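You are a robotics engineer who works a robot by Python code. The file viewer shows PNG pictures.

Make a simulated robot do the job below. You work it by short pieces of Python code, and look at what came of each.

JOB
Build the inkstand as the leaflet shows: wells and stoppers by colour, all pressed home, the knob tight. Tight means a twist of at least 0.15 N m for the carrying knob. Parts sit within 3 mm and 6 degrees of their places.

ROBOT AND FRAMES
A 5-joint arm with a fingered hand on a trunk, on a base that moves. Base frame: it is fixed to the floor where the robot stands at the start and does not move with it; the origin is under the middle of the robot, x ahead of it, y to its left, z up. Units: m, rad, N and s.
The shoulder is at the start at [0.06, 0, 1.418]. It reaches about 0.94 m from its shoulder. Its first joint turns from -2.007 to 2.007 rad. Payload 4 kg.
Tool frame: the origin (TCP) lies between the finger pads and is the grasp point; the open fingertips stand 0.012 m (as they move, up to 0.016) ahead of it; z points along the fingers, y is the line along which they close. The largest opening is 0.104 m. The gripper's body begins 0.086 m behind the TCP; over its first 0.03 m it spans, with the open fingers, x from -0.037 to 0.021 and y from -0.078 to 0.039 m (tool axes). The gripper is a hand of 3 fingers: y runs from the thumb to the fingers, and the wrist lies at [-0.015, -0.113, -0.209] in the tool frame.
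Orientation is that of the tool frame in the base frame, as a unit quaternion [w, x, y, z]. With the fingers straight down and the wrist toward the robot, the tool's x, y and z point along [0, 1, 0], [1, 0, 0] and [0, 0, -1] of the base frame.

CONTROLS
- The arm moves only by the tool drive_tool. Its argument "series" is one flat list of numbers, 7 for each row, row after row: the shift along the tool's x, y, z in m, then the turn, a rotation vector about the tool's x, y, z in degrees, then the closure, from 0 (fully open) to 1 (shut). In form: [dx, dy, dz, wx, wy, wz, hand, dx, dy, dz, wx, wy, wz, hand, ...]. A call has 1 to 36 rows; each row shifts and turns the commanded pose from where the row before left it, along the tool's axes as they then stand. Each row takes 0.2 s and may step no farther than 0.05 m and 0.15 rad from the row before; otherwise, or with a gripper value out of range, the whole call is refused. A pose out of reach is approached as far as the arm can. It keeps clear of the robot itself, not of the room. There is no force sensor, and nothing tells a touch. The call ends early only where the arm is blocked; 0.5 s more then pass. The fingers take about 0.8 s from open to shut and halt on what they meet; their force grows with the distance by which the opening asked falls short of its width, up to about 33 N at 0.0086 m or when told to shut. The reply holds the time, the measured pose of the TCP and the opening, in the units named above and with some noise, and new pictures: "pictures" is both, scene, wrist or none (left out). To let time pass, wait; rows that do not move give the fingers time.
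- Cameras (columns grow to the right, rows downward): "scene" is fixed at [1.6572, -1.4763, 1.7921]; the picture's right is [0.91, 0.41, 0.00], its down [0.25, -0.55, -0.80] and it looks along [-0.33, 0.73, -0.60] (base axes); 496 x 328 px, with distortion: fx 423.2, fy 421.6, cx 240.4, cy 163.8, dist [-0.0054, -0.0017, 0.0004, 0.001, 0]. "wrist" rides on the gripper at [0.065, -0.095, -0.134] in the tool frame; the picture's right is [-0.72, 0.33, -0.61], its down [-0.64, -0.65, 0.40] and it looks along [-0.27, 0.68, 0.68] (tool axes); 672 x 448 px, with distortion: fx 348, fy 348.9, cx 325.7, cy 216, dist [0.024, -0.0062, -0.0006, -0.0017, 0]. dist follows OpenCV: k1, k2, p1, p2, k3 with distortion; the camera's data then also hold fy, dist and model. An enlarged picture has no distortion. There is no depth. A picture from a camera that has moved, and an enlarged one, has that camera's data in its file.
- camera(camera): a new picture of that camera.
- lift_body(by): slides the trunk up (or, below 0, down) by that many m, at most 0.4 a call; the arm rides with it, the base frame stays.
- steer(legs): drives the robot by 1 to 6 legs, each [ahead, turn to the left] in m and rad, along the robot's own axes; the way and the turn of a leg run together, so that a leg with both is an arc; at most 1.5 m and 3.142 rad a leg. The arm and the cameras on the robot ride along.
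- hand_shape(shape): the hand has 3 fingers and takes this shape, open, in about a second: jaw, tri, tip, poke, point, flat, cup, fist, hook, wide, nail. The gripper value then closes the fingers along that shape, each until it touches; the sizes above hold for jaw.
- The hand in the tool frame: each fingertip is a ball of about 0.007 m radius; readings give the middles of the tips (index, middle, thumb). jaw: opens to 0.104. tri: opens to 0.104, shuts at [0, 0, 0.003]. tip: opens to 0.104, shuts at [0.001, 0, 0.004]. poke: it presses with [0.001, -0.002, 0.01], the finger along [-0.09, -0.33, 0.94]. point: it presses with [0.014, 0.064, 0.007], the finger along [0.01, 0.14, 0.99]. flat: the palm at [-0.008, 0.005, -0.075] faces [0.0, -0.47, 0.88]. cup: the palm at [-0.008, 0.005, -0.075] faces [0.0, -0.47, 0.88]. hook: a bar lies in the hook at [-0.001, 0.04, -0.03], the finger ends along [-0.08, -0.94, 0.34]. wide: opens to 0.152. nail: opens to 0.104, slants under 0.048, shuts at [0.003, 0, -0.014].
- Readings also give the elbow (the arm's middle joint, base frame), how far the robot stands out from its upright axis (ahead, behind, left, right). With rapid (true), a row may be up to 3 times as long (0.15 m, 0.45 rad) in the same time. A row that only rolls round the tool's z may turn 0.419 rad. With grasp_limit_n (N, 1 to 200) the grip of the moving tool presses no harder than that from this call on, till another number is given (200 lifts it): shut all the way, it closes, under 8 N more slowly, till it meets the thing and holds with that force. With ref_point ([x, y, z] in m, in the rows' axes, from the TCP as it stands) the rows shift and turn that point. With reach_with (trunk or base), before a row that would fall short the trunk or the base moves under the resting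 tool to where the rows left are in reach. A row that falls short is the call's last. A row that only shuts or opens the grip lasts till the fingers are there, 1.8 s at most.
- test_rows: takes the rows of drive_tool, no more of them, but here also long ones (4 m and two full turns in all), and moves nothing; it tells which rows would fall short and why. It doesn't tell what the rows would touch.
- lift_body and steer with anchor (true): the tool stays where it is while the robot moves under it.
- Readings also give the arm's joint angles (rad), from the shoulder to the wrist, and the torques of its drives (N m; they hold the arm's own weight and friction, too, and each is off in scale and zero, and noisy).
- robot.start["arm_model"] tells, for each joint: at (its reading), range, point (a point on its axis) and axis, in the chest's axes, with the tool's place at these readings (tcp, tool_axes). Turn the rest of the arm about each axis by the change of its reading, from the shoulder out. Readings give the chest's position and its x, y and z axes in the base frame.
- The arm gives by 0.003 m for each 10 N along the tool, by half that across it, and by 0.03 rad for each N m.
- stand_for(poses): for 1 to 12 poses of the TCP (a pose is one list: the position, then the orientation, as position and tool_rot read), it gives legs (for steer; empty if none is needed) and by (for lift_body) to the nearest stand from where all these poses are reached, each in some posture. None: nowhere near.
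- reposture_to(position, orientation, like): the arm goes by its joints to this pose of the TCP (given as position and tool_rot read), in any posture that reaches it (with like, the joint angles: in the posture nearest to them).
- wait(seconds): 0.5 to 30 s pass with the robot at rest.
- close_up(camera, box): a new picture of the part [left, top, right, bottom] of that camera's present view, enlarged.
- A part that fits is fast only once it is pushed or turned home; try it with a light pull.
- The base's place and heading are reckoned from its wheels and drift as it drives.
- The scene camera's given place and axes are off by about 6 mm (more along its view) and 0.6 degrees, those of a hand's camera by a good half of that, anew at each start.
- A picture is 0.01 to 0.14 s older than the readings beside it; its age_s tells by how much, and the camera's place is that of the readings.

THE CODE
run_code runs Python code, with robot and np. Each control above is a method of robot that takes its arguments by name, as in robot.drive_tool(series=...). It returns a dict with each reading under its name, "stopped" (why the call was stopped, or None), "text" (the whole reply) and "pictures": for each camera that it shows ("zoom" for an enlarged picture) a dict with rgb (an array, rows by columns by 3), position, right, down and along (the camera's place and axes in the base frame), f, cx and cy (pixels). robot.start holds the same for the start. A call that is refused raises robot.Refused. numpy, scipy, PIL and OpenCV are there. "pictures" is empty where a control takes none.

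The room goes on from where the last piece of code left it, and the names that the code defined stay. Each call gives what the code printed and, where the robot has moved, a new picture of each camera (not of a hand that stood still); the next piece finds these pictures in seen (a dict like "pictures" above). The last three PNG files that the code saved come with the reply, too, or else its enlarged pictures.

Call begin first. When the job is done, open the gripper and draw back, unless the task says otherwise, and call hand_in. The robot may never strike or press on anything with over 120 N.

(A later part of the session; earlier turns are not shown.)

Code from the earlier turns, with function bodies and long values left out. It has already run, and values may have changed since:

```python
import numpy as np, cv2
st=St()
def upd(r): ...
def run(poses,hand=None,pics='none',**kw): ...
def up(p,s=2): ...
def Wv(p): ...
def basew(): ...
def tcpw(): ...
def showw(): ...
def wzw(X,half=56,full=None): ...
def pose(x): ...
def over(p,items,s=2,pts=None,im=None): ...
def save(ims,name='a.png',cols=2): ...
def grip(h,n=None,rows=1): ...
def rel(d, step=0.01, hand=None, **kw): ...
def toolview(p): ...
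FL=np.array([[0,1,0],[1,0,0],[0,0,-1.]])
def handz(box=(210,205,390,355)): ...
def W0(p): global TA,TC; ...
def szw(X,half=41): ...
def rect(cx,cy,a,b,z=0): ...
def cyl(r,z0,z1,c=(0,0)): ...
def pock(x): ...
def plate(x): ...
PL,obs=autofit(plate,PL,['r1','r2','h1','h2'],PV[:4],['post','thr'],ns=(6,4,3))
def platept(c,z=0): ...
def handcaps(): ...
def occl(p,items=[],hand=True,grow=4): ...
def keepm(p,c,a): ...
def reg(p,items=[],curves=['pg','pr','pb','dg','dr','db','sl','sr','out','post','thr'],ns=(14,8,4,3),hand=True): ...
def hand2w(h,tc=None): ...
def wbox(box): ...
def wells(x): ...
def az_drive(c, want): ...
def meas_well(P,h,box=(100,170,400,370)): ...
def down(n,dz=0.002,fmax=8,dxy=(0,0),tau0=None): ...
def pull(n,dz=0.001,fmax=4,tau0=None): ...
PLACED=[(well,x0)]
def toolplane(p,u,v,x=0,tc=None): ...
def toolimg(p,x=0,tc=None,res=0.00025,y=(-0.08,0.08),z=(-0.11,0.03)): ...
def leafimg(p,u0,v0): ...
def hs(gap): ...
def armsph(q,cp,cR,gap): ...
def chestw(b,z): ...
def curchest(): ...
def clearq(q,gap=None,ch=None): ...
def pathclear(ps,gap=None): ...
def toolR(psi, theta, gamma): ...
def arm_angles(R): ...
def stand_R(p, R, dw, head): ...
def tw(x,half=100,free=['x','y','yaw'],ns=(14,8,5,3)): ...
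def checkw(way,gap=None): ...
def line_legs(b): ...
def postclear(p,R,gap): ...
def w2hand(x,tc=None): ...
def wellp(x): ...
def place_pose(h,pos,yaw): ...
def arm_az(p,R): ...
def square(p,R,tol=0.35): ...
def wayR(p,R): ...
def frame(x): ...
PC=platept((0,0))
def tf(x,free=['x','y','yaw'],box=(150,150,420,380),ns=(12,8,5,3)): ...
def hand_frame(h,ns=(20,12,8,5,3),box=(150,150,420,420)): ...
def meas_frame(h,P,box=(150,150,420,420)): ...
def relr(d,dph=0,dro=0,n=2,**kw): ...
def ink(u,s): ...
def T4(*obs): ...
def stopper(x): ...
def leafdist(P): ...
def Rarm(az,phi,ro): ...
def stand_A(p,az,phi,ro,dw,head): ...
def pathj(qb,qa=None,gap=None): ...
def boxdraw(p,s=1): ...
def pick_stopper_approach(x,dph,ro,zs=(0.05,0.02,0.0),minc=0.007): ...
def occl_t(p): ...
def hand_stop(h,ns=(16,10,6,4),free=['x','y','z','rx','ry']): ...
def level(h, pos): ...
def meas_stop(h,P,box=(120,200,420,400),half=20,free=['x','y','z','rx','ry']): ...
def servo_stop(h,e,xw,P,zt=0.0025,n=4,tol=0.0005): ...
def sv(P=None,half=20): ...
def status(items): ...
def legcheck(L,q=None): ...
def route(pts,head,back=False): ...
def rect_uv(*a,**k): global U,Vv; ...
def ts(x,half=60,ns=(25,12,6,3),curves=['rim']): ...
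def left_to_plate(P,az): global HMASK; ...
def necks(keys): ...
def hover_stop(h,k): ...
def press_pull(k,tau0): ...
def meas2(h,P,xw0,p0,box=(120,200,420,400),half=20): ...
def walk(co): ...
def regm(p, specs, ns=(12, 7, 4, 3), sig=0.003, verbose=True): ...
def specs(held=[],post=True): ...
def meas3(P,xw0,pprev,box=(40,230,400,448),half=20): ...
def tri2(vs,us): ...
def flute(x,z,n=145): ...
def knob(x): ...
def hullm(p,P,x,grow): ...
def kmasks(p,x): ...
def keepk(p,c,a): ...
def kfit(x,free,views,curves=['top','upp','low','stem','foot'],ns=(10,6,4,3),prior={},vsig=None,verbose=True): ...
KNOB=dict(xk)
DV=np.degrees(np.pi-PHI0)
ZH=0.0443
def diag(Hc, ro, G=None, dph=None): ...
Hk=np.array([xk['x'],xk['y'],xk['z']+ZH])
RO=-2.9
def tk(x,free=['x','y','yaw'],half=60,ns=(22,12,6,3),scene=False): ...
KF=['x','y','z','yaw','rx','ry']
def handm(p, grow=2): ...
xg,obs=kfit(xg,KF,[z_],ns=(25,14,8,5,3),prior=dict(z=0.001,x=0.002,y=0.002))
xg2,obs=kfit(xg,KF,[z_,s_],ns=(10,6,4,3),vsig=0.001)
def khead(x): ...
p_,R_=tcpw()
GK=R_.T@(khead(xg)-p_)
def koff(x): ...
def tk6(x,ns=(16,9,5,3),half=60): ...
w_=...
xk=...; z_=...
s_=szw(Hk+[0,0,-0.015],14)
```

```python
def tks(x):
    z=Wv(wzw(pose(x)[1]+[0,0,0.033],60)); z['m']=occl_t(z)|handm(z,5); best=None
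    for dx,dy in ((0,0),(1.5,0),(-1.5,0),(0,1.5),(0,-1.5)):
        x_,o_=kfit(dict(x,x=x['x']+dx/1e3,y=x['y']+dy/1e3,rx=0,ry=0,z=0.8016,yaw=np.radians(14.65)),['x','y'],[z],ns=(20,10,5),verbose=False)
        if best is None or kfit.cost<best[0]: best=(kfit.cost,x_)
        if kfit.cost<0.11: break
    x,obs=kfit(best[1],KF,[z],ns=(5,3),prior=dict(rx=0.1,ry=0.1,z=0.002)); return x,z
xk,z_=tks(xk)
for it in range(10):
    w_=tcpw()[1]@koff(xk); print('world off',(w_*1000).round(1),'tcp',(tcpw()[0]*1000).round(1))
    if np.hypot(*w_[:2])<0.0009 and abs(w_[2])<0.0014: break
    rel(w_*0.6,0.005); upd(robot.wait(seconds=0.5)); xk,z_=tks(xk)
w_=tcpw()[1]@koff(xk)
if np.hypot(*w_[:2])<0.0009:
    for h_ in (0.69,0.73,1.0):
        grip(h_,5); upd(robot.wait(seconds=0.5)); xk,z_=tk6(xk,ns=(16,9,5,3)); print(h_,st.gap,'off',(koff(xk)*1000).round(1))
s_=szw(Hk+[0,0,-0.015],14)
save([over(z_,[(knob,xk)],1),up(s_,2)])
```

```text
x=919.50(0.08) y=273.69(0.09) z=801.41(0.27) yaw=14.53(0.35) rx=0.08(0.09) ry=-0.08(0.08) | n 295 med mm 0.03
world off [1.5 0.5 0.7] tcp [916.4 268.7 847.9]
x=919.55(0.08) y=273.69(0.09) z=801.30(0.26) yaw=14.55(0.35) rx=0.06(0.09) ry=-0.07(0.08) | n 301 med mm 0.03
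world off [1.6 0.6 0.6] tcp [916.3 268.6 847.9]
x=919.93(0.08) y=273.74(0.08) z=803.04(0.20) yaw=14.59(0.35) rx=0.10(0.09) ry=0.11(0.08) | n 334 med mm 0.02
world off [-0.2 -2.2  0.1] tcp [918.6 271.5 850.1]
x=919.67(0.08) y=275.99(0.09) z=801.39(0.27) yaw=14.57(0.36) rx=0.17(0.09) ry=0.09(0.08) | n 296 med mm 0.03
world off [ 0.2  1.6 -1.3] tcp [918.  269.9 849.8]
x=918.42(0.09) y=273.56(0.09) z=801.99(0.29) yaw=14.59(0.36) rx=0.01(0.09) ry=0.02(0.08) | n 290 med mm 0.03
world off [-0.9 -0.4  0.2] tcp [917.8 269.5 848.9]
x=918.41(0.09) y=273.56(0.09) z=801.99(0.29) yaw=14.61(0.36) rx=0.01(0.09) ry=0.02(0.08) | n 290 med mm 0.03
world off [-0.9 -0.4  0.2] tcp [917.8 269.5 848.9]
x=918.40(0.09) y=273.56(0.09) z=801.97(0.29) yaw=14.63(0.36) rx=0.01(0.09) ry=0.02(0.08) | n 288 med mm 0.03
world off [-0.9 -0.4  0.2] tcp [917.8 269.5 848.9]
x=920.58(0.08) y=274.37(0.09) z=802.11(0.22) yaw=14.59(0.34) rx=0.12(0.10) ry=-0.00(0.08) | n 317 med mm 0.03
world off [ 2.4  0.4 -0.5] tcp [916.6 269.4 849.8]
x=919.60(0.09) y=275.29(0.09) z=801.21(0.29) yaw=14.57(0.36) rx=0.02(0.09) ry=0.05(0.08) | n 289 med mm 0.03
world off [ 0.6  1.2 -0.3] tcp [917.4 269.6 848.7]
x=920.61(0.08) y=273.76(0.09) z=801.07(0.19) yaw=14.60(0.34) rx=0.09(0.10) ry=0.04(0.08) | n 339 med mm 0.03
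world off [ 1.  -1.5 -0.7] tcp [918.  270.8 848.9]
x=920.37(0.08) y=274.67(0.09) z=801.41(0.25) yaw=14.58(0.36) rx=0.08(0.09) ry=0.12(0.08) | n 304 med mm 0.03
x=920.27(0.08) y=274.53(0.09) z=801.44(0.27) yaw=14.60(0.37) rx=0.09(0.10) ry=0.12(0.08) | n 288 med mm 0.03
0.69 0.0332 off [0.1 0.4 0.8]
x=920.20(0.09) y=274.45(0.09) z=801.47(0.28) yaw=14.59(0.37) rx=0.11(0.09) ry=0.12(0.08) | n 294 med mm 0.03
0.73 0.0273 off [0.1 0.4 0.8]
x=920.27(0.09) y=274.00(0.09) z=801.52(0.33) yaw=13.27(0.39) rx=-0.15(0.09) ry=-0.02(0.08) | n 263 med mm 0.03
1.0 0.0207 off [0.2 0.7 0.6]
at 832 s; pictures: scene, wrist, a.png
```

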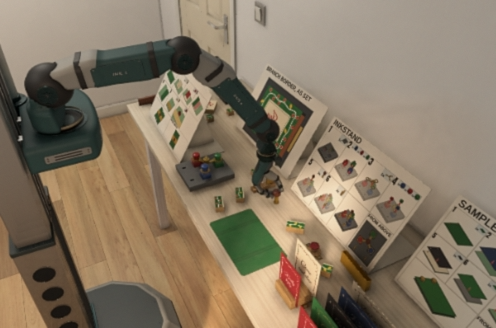

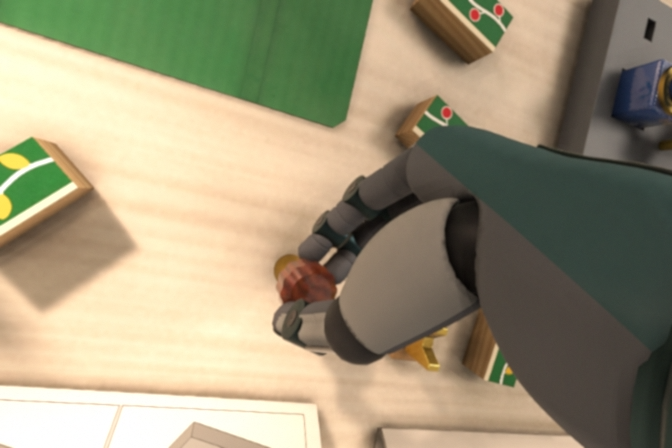

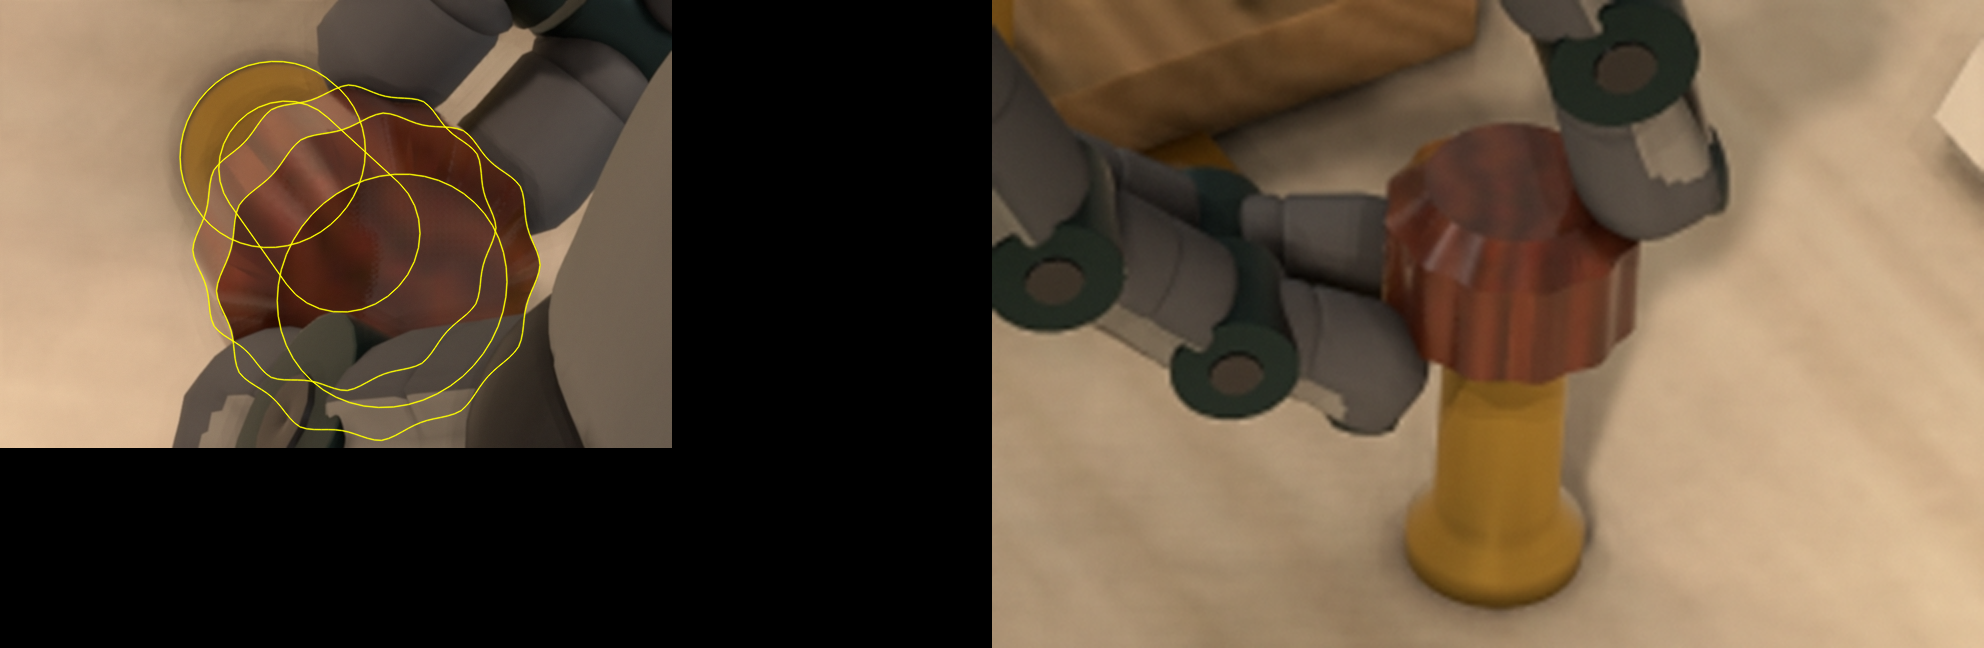

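```python
def held(x,tc0,ns=(12,7,4,3)):
    # carry the model along with the hand, then refit
    x=hand2w(w2hand(x,tc0)); x,z=tk6(x,ns); p,R=tcpw(); print('   head in tool',(R.T@(khead(x)-p)*1000).round(1),'gap',st.gap); return x,z,tcpw()
tc=tcpw()
grip(1.0,10); upd(robot.wait(seconds=1)); xk,z_,tc=held(xk,tc)
rel([0,0,0.003]); upd(robot.wait(seconds=0.5)); xk,z_,tc=held(xk,tc)
upd(robot.wait(seconds=4)); xk,z_,tc=held(xk,tc)
s_=szw(Hk+[0,0,-0.015],14)
save([over(z_,[(knob,xk)],1),up(s_,2)])
```

```text
x=920.23(0.09) y=274.03(0.10) z=801.48(0.34) yaw=14.29(0.39) rx=0.01(0.10) ry=-0.11(0.09) | n 250 med mm 0.03
   head in tool [-0.5 -1.2  5.7] gap 0.0199
x=919.41(0.20) y=274.87(0.22) z=800.09(0.91) yaw=16.67(0.87) rx=1.10(0.23) ry=-0.69(0.18) | n 75 med mm 0.14
   head in tool [-1.5  1.4  7.5] gap 0.0198
x=920.68(0.15) y=272.59(0.20) z=803.79(0.35) yaw=13.91(0.43) rx=0.92(0.23) ry=-1.54(0.14) | n 231 med mm 0.05
   head in tool [0.  0.5 3.6] gap 0.0198
at 838 s; pictures: scene, wrist, a.png
```

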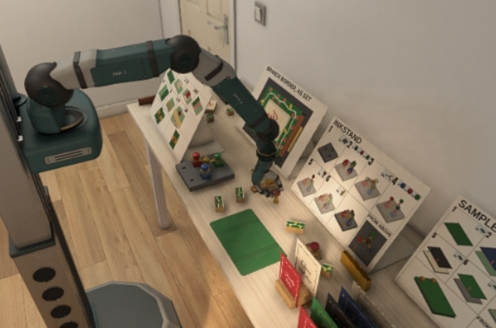

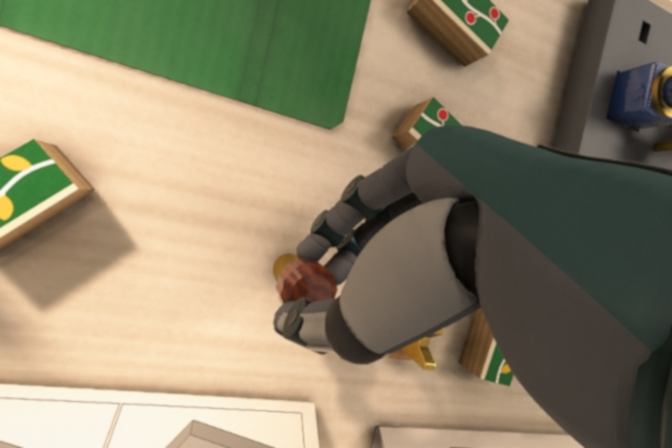

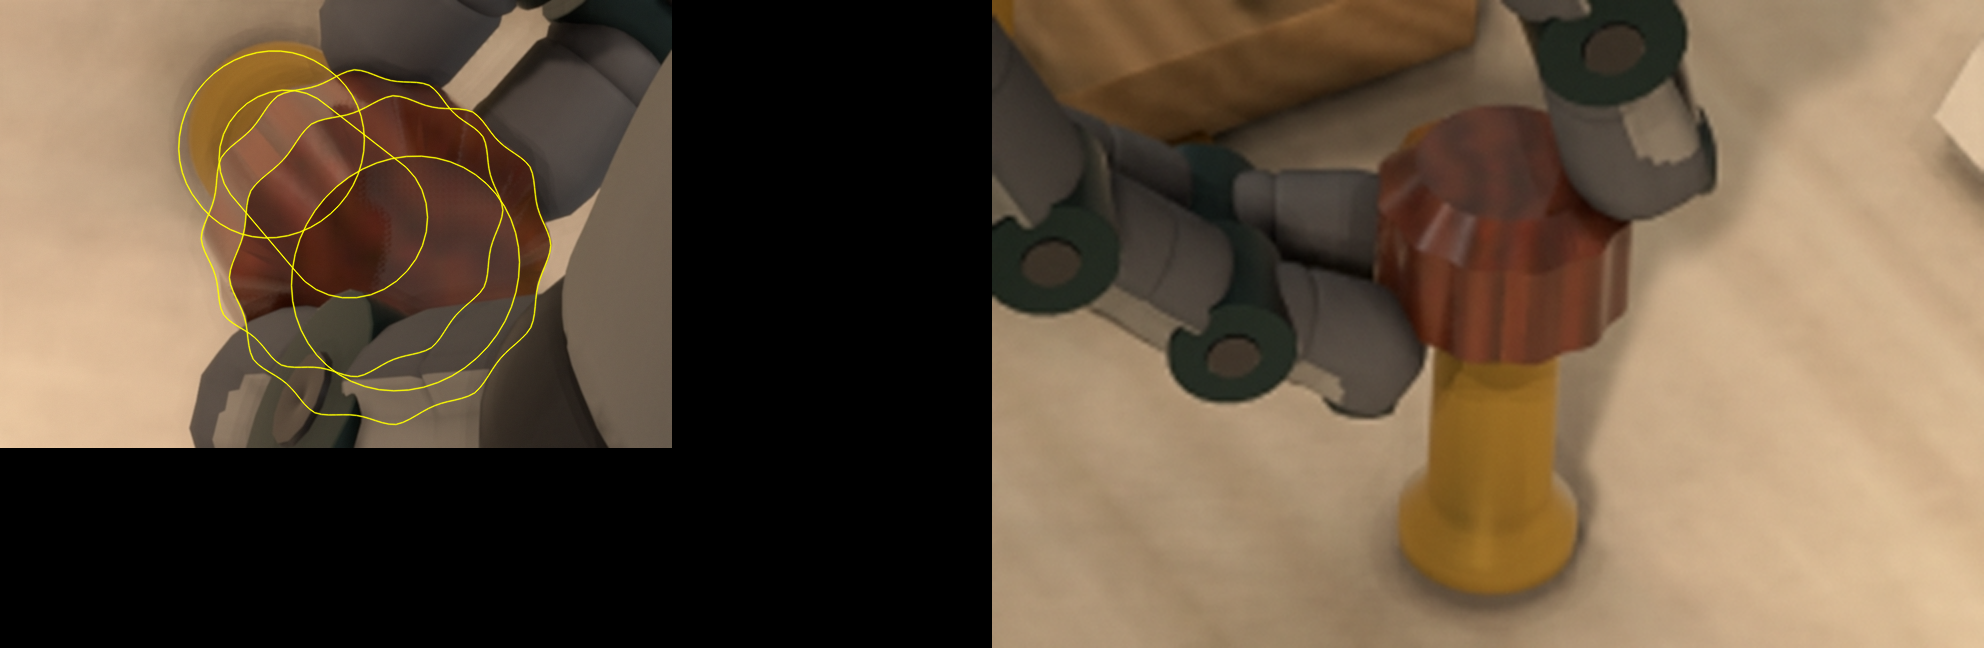

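```python
def hand_knob(h,ns=(14,8,5,3),multi=False):
    p=handz((246,238,372,322)); tv=toolview(p); tv['m']=occl_t(Wv(p))|handm(p,5)
    if multi:
        best=None
        for d in np.array([(0,0,0),(1,0,0),(-1,0,0),(0,1,0),(0,-1,0),(1,1,0),(-1,-1,0),(1,-1,0),(-1,1,0)])*0.0012:
            x_,o_=kfit(dict(h,x=h['x']+d[0],y=h['y']+d[1]),['x','y'],[tv],ns=(14,7),verbose=False)
            if best is None or kfit.cost<best[0]: best=(kfit.cost,x_)
        h=best[1]
    h,obs=kfit(h,KF,[tv],ns=ns,prior=dict(z=0.002,rx=0.05,ry=0.05)); w=hand2w(h)
    print('   head in tool',(FL@khead(h)*1000).round(1),'world tilt',np.degrees([w['rx'],w['ry']]).round(1),'gap',st.gap,'cost %.2f'%kfit.cost)
    return h,over(tv,[(knob,h)],1,np.vstack([o[2] for o in obs]))
p_,R_=tcpw(); c_=p_+R_@np.array([-0.0005,-0.0012,0.0057])
hk=w2hand(dict(KNOB,x=c_[0],y=c_[1],z=c_[2]-ZH,yaw=np.radians(14.3),rx=0,ry=0))
hk,im=hand_knob(hk,multi=True); upd(robot.wait(seconds=3)); hk,im2=hand_knob(hk); save([im,im2])
```

```text
x=26.12(0.19) y=-1.24(0.10) z=-40.17(0.27) yaw=132.02(0.39) rx=0.98(0.09) ry=-36.90(0.10) | n 253 med mm 0.03
   head in tool [-1.9 -0.5  4.7] world tilt [-0.4 -0.9] gap 0.0198 cost 0.05
x=26.12(0.20) y=-1.23(0.10) z=-40.16(0.27) yaw=131.98(0.40) rx=0.98(0.09) ry=-36.90(0.10) | n 249 med mm 0.03
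   head in tool [-1.9 -0.5  4.7] world tilt [-0.4 -0.9] gap 0.0198 cost 0.05
at 841 s; pictures: scene, wrist, a.png
```

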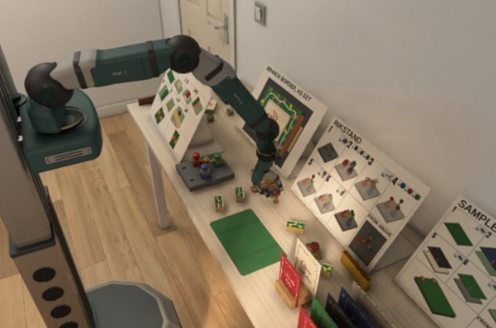

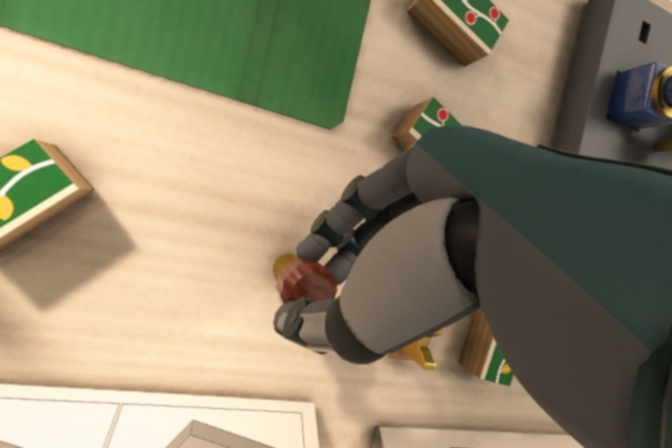

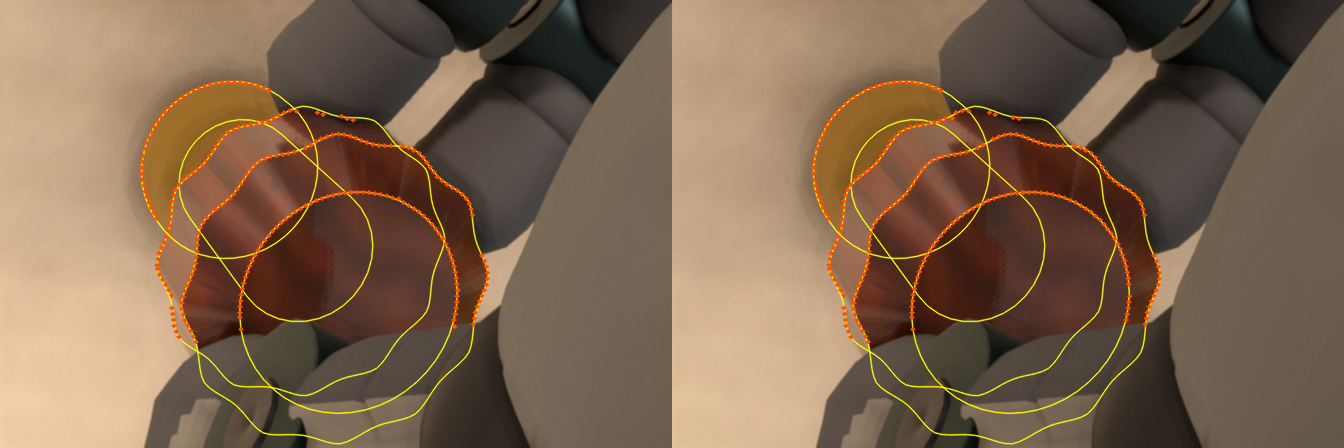

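```python
def kpose(foot,ro,h=None):
    h=hk if h is None else h
    return diag(foot,ro,FL@pose(h)[1])
p_=tcpw()[0]; rel([0,0,0.03],0.008)
ps,cl=checkw([([p_[0]-0.01,p_[1]-0.03,0.96],DV,RO),([0.80,0.12,1.0],DV,RO),([0.80,0.12,1.0],DV,-0.42)]); assert cl[0]>0.03; run(ps); upd(robot.wait(seconds=0.5))
hk,im=hand_knob(hk)
PT=platept((0,0))+[0,0,0.055]; print(PT)
RO=-0.42
wy,R,q=kpose(PT+[0.03,-0.01,0.03],RO); ps,cl=checkw([(wy[0]+[0.02,0,0.01],DV,RO),wy]); assert cl[0]>0.03; run(ps); upd(robot.wait(seconds=0.5)); showw()
hk,im=hand_knob(hk); s_=szw(PC+[0,0,0.07],45); save([im,s_['rgb']])
```

```text
clear [0.114  0.0827]
x=25.64(0.29) y=-0.93(0.13) z=-40.65(0.42) yaw=132.14(0.47) rx=1.49(0.10) ry=-36.17(0.11) | n 197 med mm 0.03
   head in tool [-2.  -0.5  4.9] world tilt [-1.1  1. ] gap 0.0197 cost 0.04
[0.663  0.1249 0.8799]
clear [0.0638 0.1328]
tcp [0.6894 0.1175 0.9584] yaw_y 122.74 z [ 0.3264 -0.5089 -0.7966] q [-0.187  0.869  1.815  0.459 -0.417] gap 0.0193 tau [  0.09 -19.43  -5.8   -0.04   0.  ] chest z 1.3046
x=25.30(0.41) y=-0.18(0.20) z=-41.11(0.45) yaw=132.07(0.50) rx=2.49(0.22) ry=-35.47(0.33) | n 156 med mm 0.02
   head in tool [-2.  -0.4  5.1] world tilt [-2.7  1.1] gap 0.0193 cost 0.03
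at 852 s; pictures: scene, wrist, a.png
```

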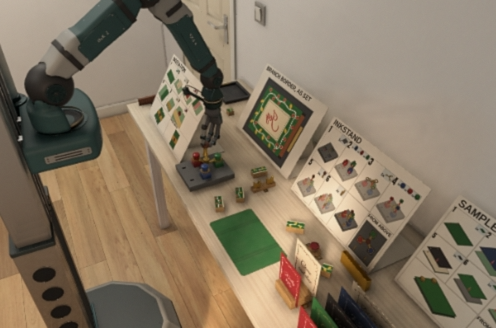

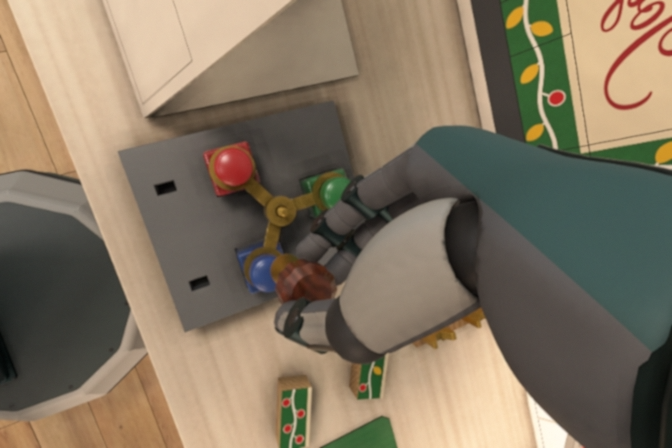

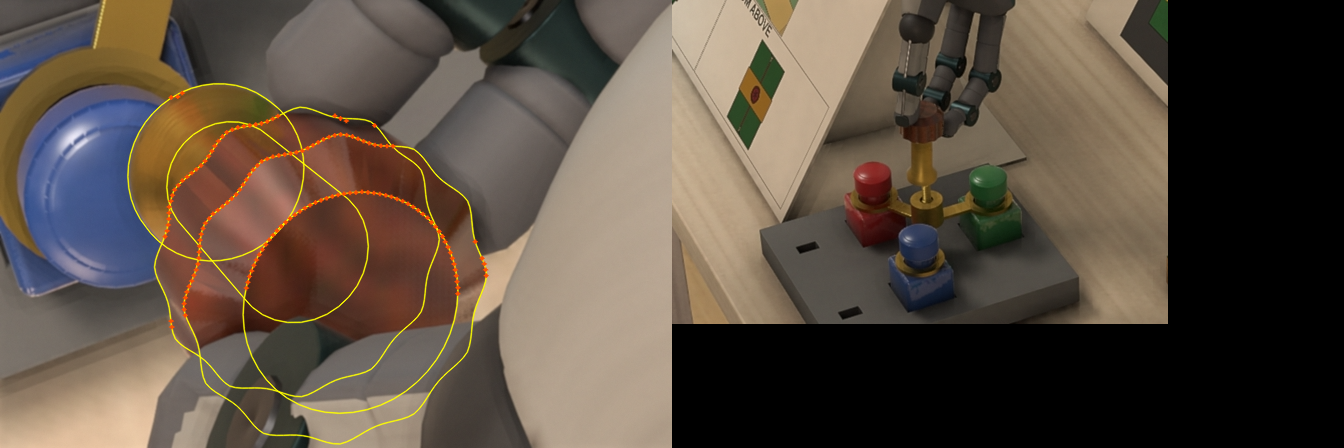

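```python
HKM=np.zeros((448,672),np.uint8)
for poly in ([(255,0),(258,78),(292,113),(372,127),(425,100),(480,45),(495,0)],[(395,152),(480,70),(672,0),(672,448),(490,448),(492,262),(465,207)]): cv2.fillPoly(HKM,[np.array(poly,np.int32)],255)
def hand_knob(h,ns=(14,8,5,3)):
    p=handz((246,238,372,322)); tv=toolview(p); tv['m']=occl_t(Wv(p))|HKM
    h,obs=kfit(h,KF,[tv],ns=ns,prior=dict(z=0.002,rx=0.05,ry=0.05),verbose=False); w=hand2w(h)
    print('   in hand: head',(FL@khead(h)*1000).round(1),'yaw/rx/ry',np.degrees([h['yaw'],h['rx'],h['ry']]).round(1),'world tilt',np.degrees([w['rx'],w['ry']]).round(1),'gap',st.gap,'cost %.2f'%kfit.cost)
    hand_knob.v=(p,tv,obs); return h,over(tv,[(knob,h)],1,np.vstack([o[2] for o in obs]))
def klevel(foot,ro,h):
    w,R,q=diag(foot,ro,FL@pose(h)[1]); ax=R@FL@pose(h)[0][:,2]; az=basew()[2]-q[0]; rad=np.array([np.cos(az),np.sin(az),0])
    d=DV-np.degrees(ax@rad); w,R,q=diag(foot,ro,FL@pose(h)[1],d); print('dph %.1f'%d,'axis',(R@FL@pose(h)[0][:,2]).round(3)); return w,R,q
def khull(x): return dict(a=('h',cyl(x['rh'],x['z1'],x['H'])),b=('h',cyl(x['rs'],0,x['z1'])),c=('h',cyl(x['rf'],0,x['hs'])))
def meask(h,post=True):
    h,im=hand_knob(h); xw=hand2w(h)
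    vw=regm(wbox((130,110,400,360)),specs([(khull,xw)],False),verbose=True); v0=regm(szw(PC+[0,0,0.04],32),specs([(khull,xw)],False))
    vz=Wv(hand_knob.v[0]); vz['off']=vw['off']; vz['m']=hand_knob.v[1]['m']
    xw=hand2w(h,vz['tcp']); o=vw['off']; xw.update(x=xw['x']+o[0],y=xw['y']+o[1],z=xw['z']+o[2])
    print('wrist only',((pose(xw)[1]-PT)*1000).round(2))
    vsn=szw(PT+[0,0,0.017],17); vsn['off']=v0['off']; vsn['ns']=0.8; vsn['sig']=0.15; vsn['m']=occl(vsn,[],True,2)
    xw,obs=kfit(xw,KF,[vz,vsn],ns=(16,10,6,4,3),prior=dict(rx=0.01,ry=0.01))
    e=pose(xw)[1]-PT; print('REL mm',(e*1000).round(2))
    pt=(lambda x:{k:v for k,v in plate(x).items() if k=='thr'},PL)
    save([over(vw,[PLACED[3],(plate,PL),(knob,xw)],1),over(vz,[(knob,xw),pt],1),over(vsn,[(knob,xw),pt],1,np.vstack([o[2] for o in obs if o[0] is vsn])),vsn['rgb']]); return h,xw,e
hk,im=hand_knob(hk)
wy,R,q=klevel(PT+[0,0,0.007],RO,hk); ps,cl=checkw([(wy[0]+[0,0,0.012],*wy[1:]),wy]); assert cl[0]>0.025; run(ps); upd(robot.wait(seconds=0.5))
hk,xw,e=meask(hk)
```

```text
in hand: head [-2.  -0.4  5.1] yaw/rx/ry [132.1   2.4 -35.5] world tilt [-2.6  1. ] gap 0.0193 cost 0.04
dph 34.7 axis [0.025 0.005 1.   ]
clear [0.0334 0.1109]
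   in hand: head [-2.  -0.6  5.3] yaw/rx/ry [130.    2.6 -35.1] world tilt [-0.7  1.2] gap 0.0189 cost 0.05
  regm off [ 0.8 -1.   0. ] n 198 med 0.13
  regm off [ 0.7 -0.1  1.7] n 171 med 0.1
wrist only [ 1.99 -2.14  6.03]
x=665.51(0.07) y=121.67(0.06) z=885.75(0.08) yaw=-104.53(0.45) rx=-0.77(0.08) ry=1.28(0.08) | n 266 med mm 0.05
REL mm [ 2.51 -3.18  5.8 ]
at 854 s; pictures: scene, wrist, a.png
```

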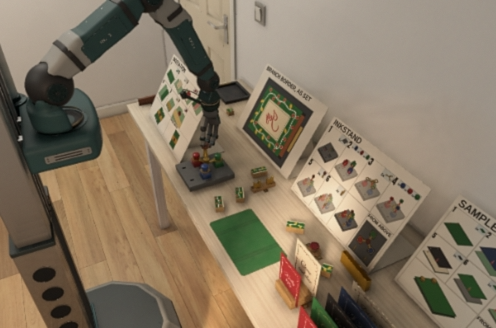

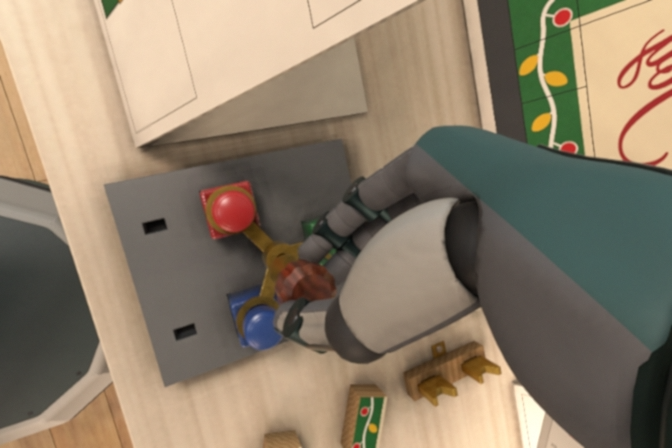

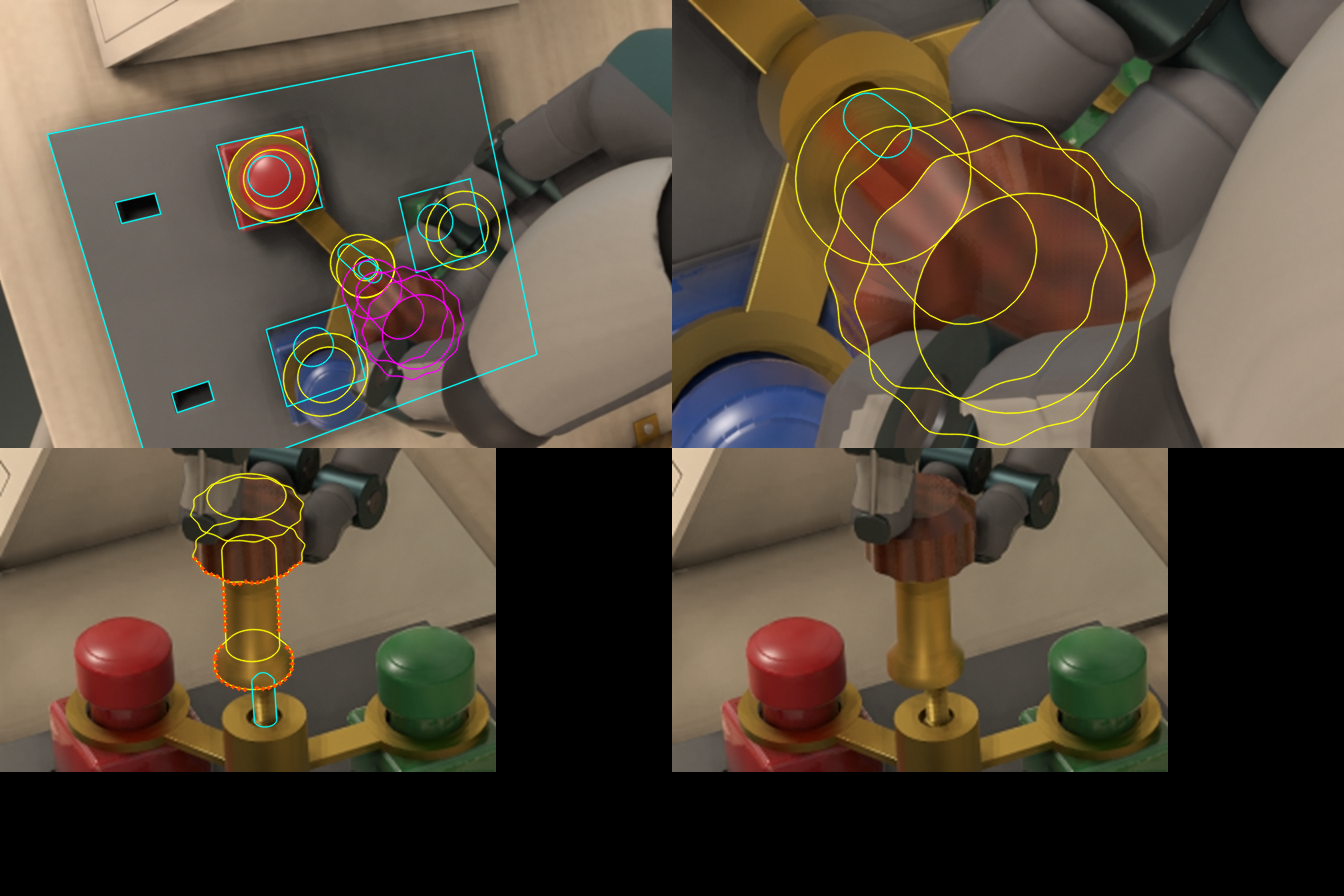

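```python
for it in range(5):
    g_=1 if it==0 else 0.7
    rel([-e[0]*g_,-e[1]*g_,(0.0025-e[2])*g_]); upd(robot.wait(seconds=0.5)); hk,xw,e=meask(hk)
    if np.hypot(*e[:2])<0.0007: break
print(st.tau)
```

```text
in hand: head [-2.  -0.6  5.3] yaw/rx/ry [129.9   2.6 -34.8] world tilt [-0.9  1.2] gap 0.0188 cost 0.04
  regm off [ 1.2 -1.5  0.6] n 193 med 0.12
  regm off [ 0.6 -0.1  1.7] n 172 med 0.09
wrist only [ 0.51 -0.21  4.05]
x=662.69(0.06) y=125.50(0.05) z=882.30(0.07) yaw=-104.06(0.45) rx=-1.01(0.07) ry=1.09(0.08) | n 291 med mm 0.05
REL mm [-0.31  0.65  2.36]
   in hand: head [-2.3 -0.6  5.3] yaw/rx/ry [131.3   3.7 -34.5] world tilt [-1.7  1.9] gap 0.0185 cost 0.04
  regm off [ 1.3 -1.7  0.7] n 200 med 0.11
  regm off [ 0.7 -0.1  1.7] n 172 med 0.1
wrist only [ 0.25 -0.67  3.95]
x=662.42(0.06) y=125.13(0.05) z=882.03(0.07) yaw=-102.95(0.46) rx=-1.85(0.07) ry=1.77(0.08) | n 290 med mm 0.06
REL mm [-0.58  0.28  2.08]
[  0.14 -20.44  -5.97  -0.16  -0.06]
at 856 s; pictures: scene, wrist, a.png
```

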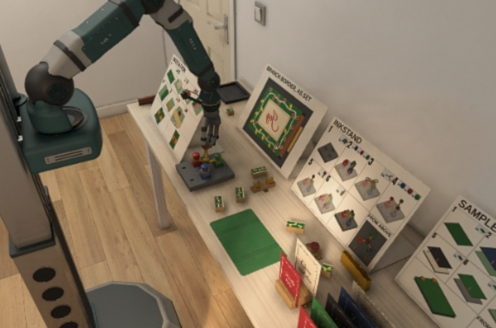

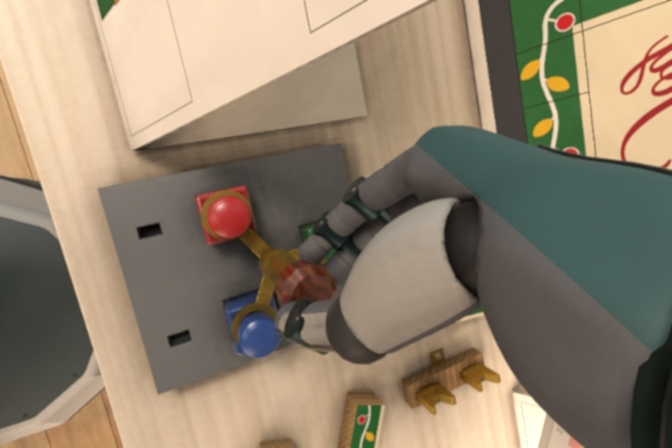

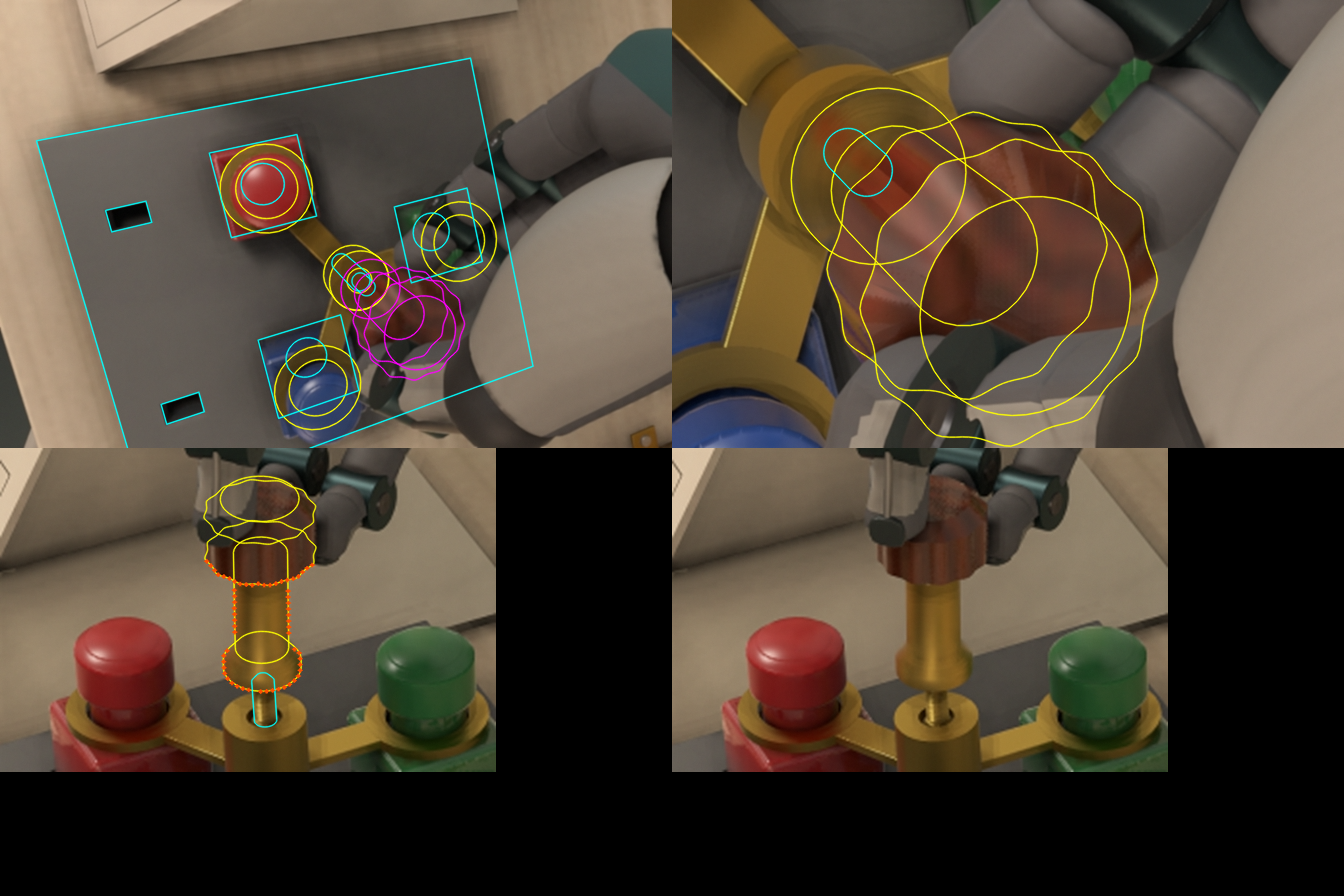

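```python
def avtau(n=4):
    T_=[st.tau.copy()]
    for i in range(n-1): upd(robot.drive_tool(series=[0,0,0,0,0,0,float(st.hand)],pictures='none')); T_.append(st.tau.copy())
    return np.mean(T_,0)
tau0=st.tau.copy()
tau0=down(4,0.0015,fmax=2.5,dxy=(0.0003,0),tau0=tau0); upd(robot.wait(seconds=0.5)); hk,xw,e=meask(hk); print(st.tau-tau0)
```

```text
cmd -1.5 got 0.0 F 0.6 tcp [659.3 128.6 931.4] dtau [-0.06  0.26  0.31  0.1   0.07] gap 0.0185
cmd -3.0 got -2.2 F 0.9 tcp [657.6 129.9 929.2] dtau [-0.04  0.42  0.18 -0.03  0.04] gap 0.0185
cmd -4.5 got -4.7 F 0.6 tcp [658.7 130.3 926.7] dtau [ 0.76  0.26  0.4  -0.07  0.03] gap 0.0185
cmd -6.0 got -5.7 F 0.6 tcp [659.2 128.9 925.7] dtau [ 0.28  0.25 -0.15 -0.05  0.14] gap 0.0185
   in hand: head [-2.3 -0.7  5.2] yaw/rx/ry [131.2   3.7 -34.6] world tilt [-1.7  1.9] gap 0.0185 cost 0.04
  regm off [ 0.8 -0.8  0.9] n 194 med 0.1
  regm off [ 0.7 -0.1  1.7] n 168 med 0.09
wrist only [-0.38  0.7  -1.34]
x=663.12(0.07) y=124.93(0.05) z=877.28(0.08) yaw=-102.93(0.44) rx=-1.92(0.07) ry=1.91(0.08) | n 277 med mm 0.05
REL mm [ 0.11  0.08 -2.66]
[-0.22  0.14  0.35  0.1   0.04]
at 858 s; pictures: scene, wrist, a.png
```

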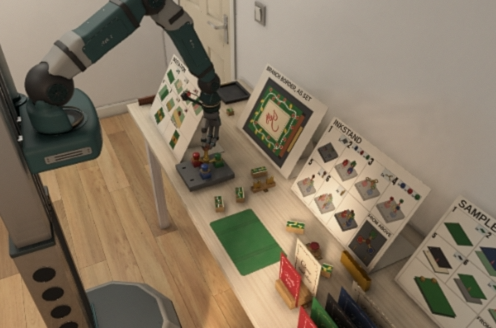

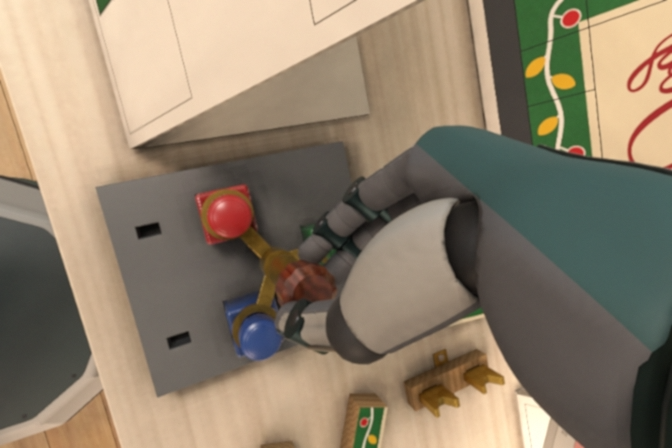

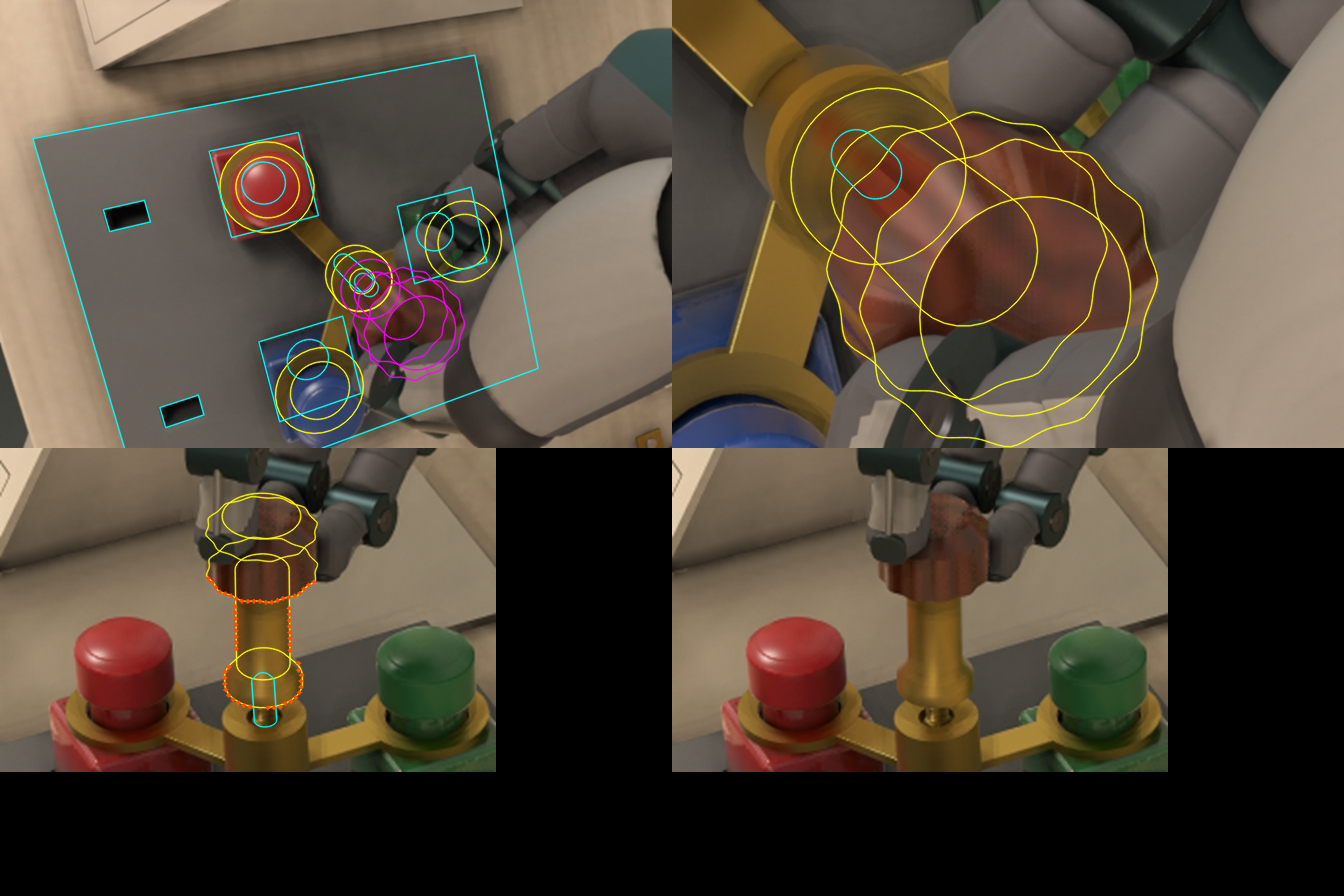

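```python
tau0=down(7,0.0015,fmax=2.5,dxy=(-0.0008,-0.0008),tau0=tau0); upd(robot.wait(seconds=0.5)); hk,xw,e=meask(hk); print(st.tau-tau0)
```

```text
cmd -1.5 got -0.8 F -0.0 tcp [659.1 128.4 925. ] dtau [ 0.45 -0.02  0.9  -0.01  0.09] gap 0.0187
cmd -3.0 got -2.8 F 0.5 tcp [658.  128.6 923. ] dtau [0.1  0.24 0.52 0.05 0.11] gap 0.0187
cmd -4.5 got -5.3 F 2.0 tcp [658.7 128.8 920.5] dtau [-0.31  0.89  0.53  0.24  0.12] gap 0.0187
cmd -6.0 got -6.5 F -1.1 tcp [658.7 127.8 919.3] dtau [-0.13 -0.48  0.65  0.    0.06] gap 0.0187
cmd -7.5 got -6.9 F 3.2 tcp [658.7 127.8 918.9] dtau [-0.57  1.46 -0.01 -0.01  0.1 ] gap 0.0187
   in hand: head [-1.9 -0.8  5.4] yaw/rx/ry [130.8   1.6 -35.3] world tilt [0.1 0.7] gap 0.0187 cost 0.08
  regm off [ 2.1 -0.9  1.1] n 195 med 0.16
  regm off [ 0.6 -0.1  1.7] n 166 med 0.09
wrist only [ 0.99  0.28 -8.12]
x=663.22(0.06) y=124.89(0.06) z=871.10(0.08) yaw=-103.15(0.42) rx=-0.02(0.07) ry=0.00(0.08) | n 303 med mm 0.05
REL mm [ 0.22  0.04 -8.84]
[ 0.04  1.75  0.49 -0.09  0.1 ]
at 861 s; pictures: scene, wrist, a.png
```

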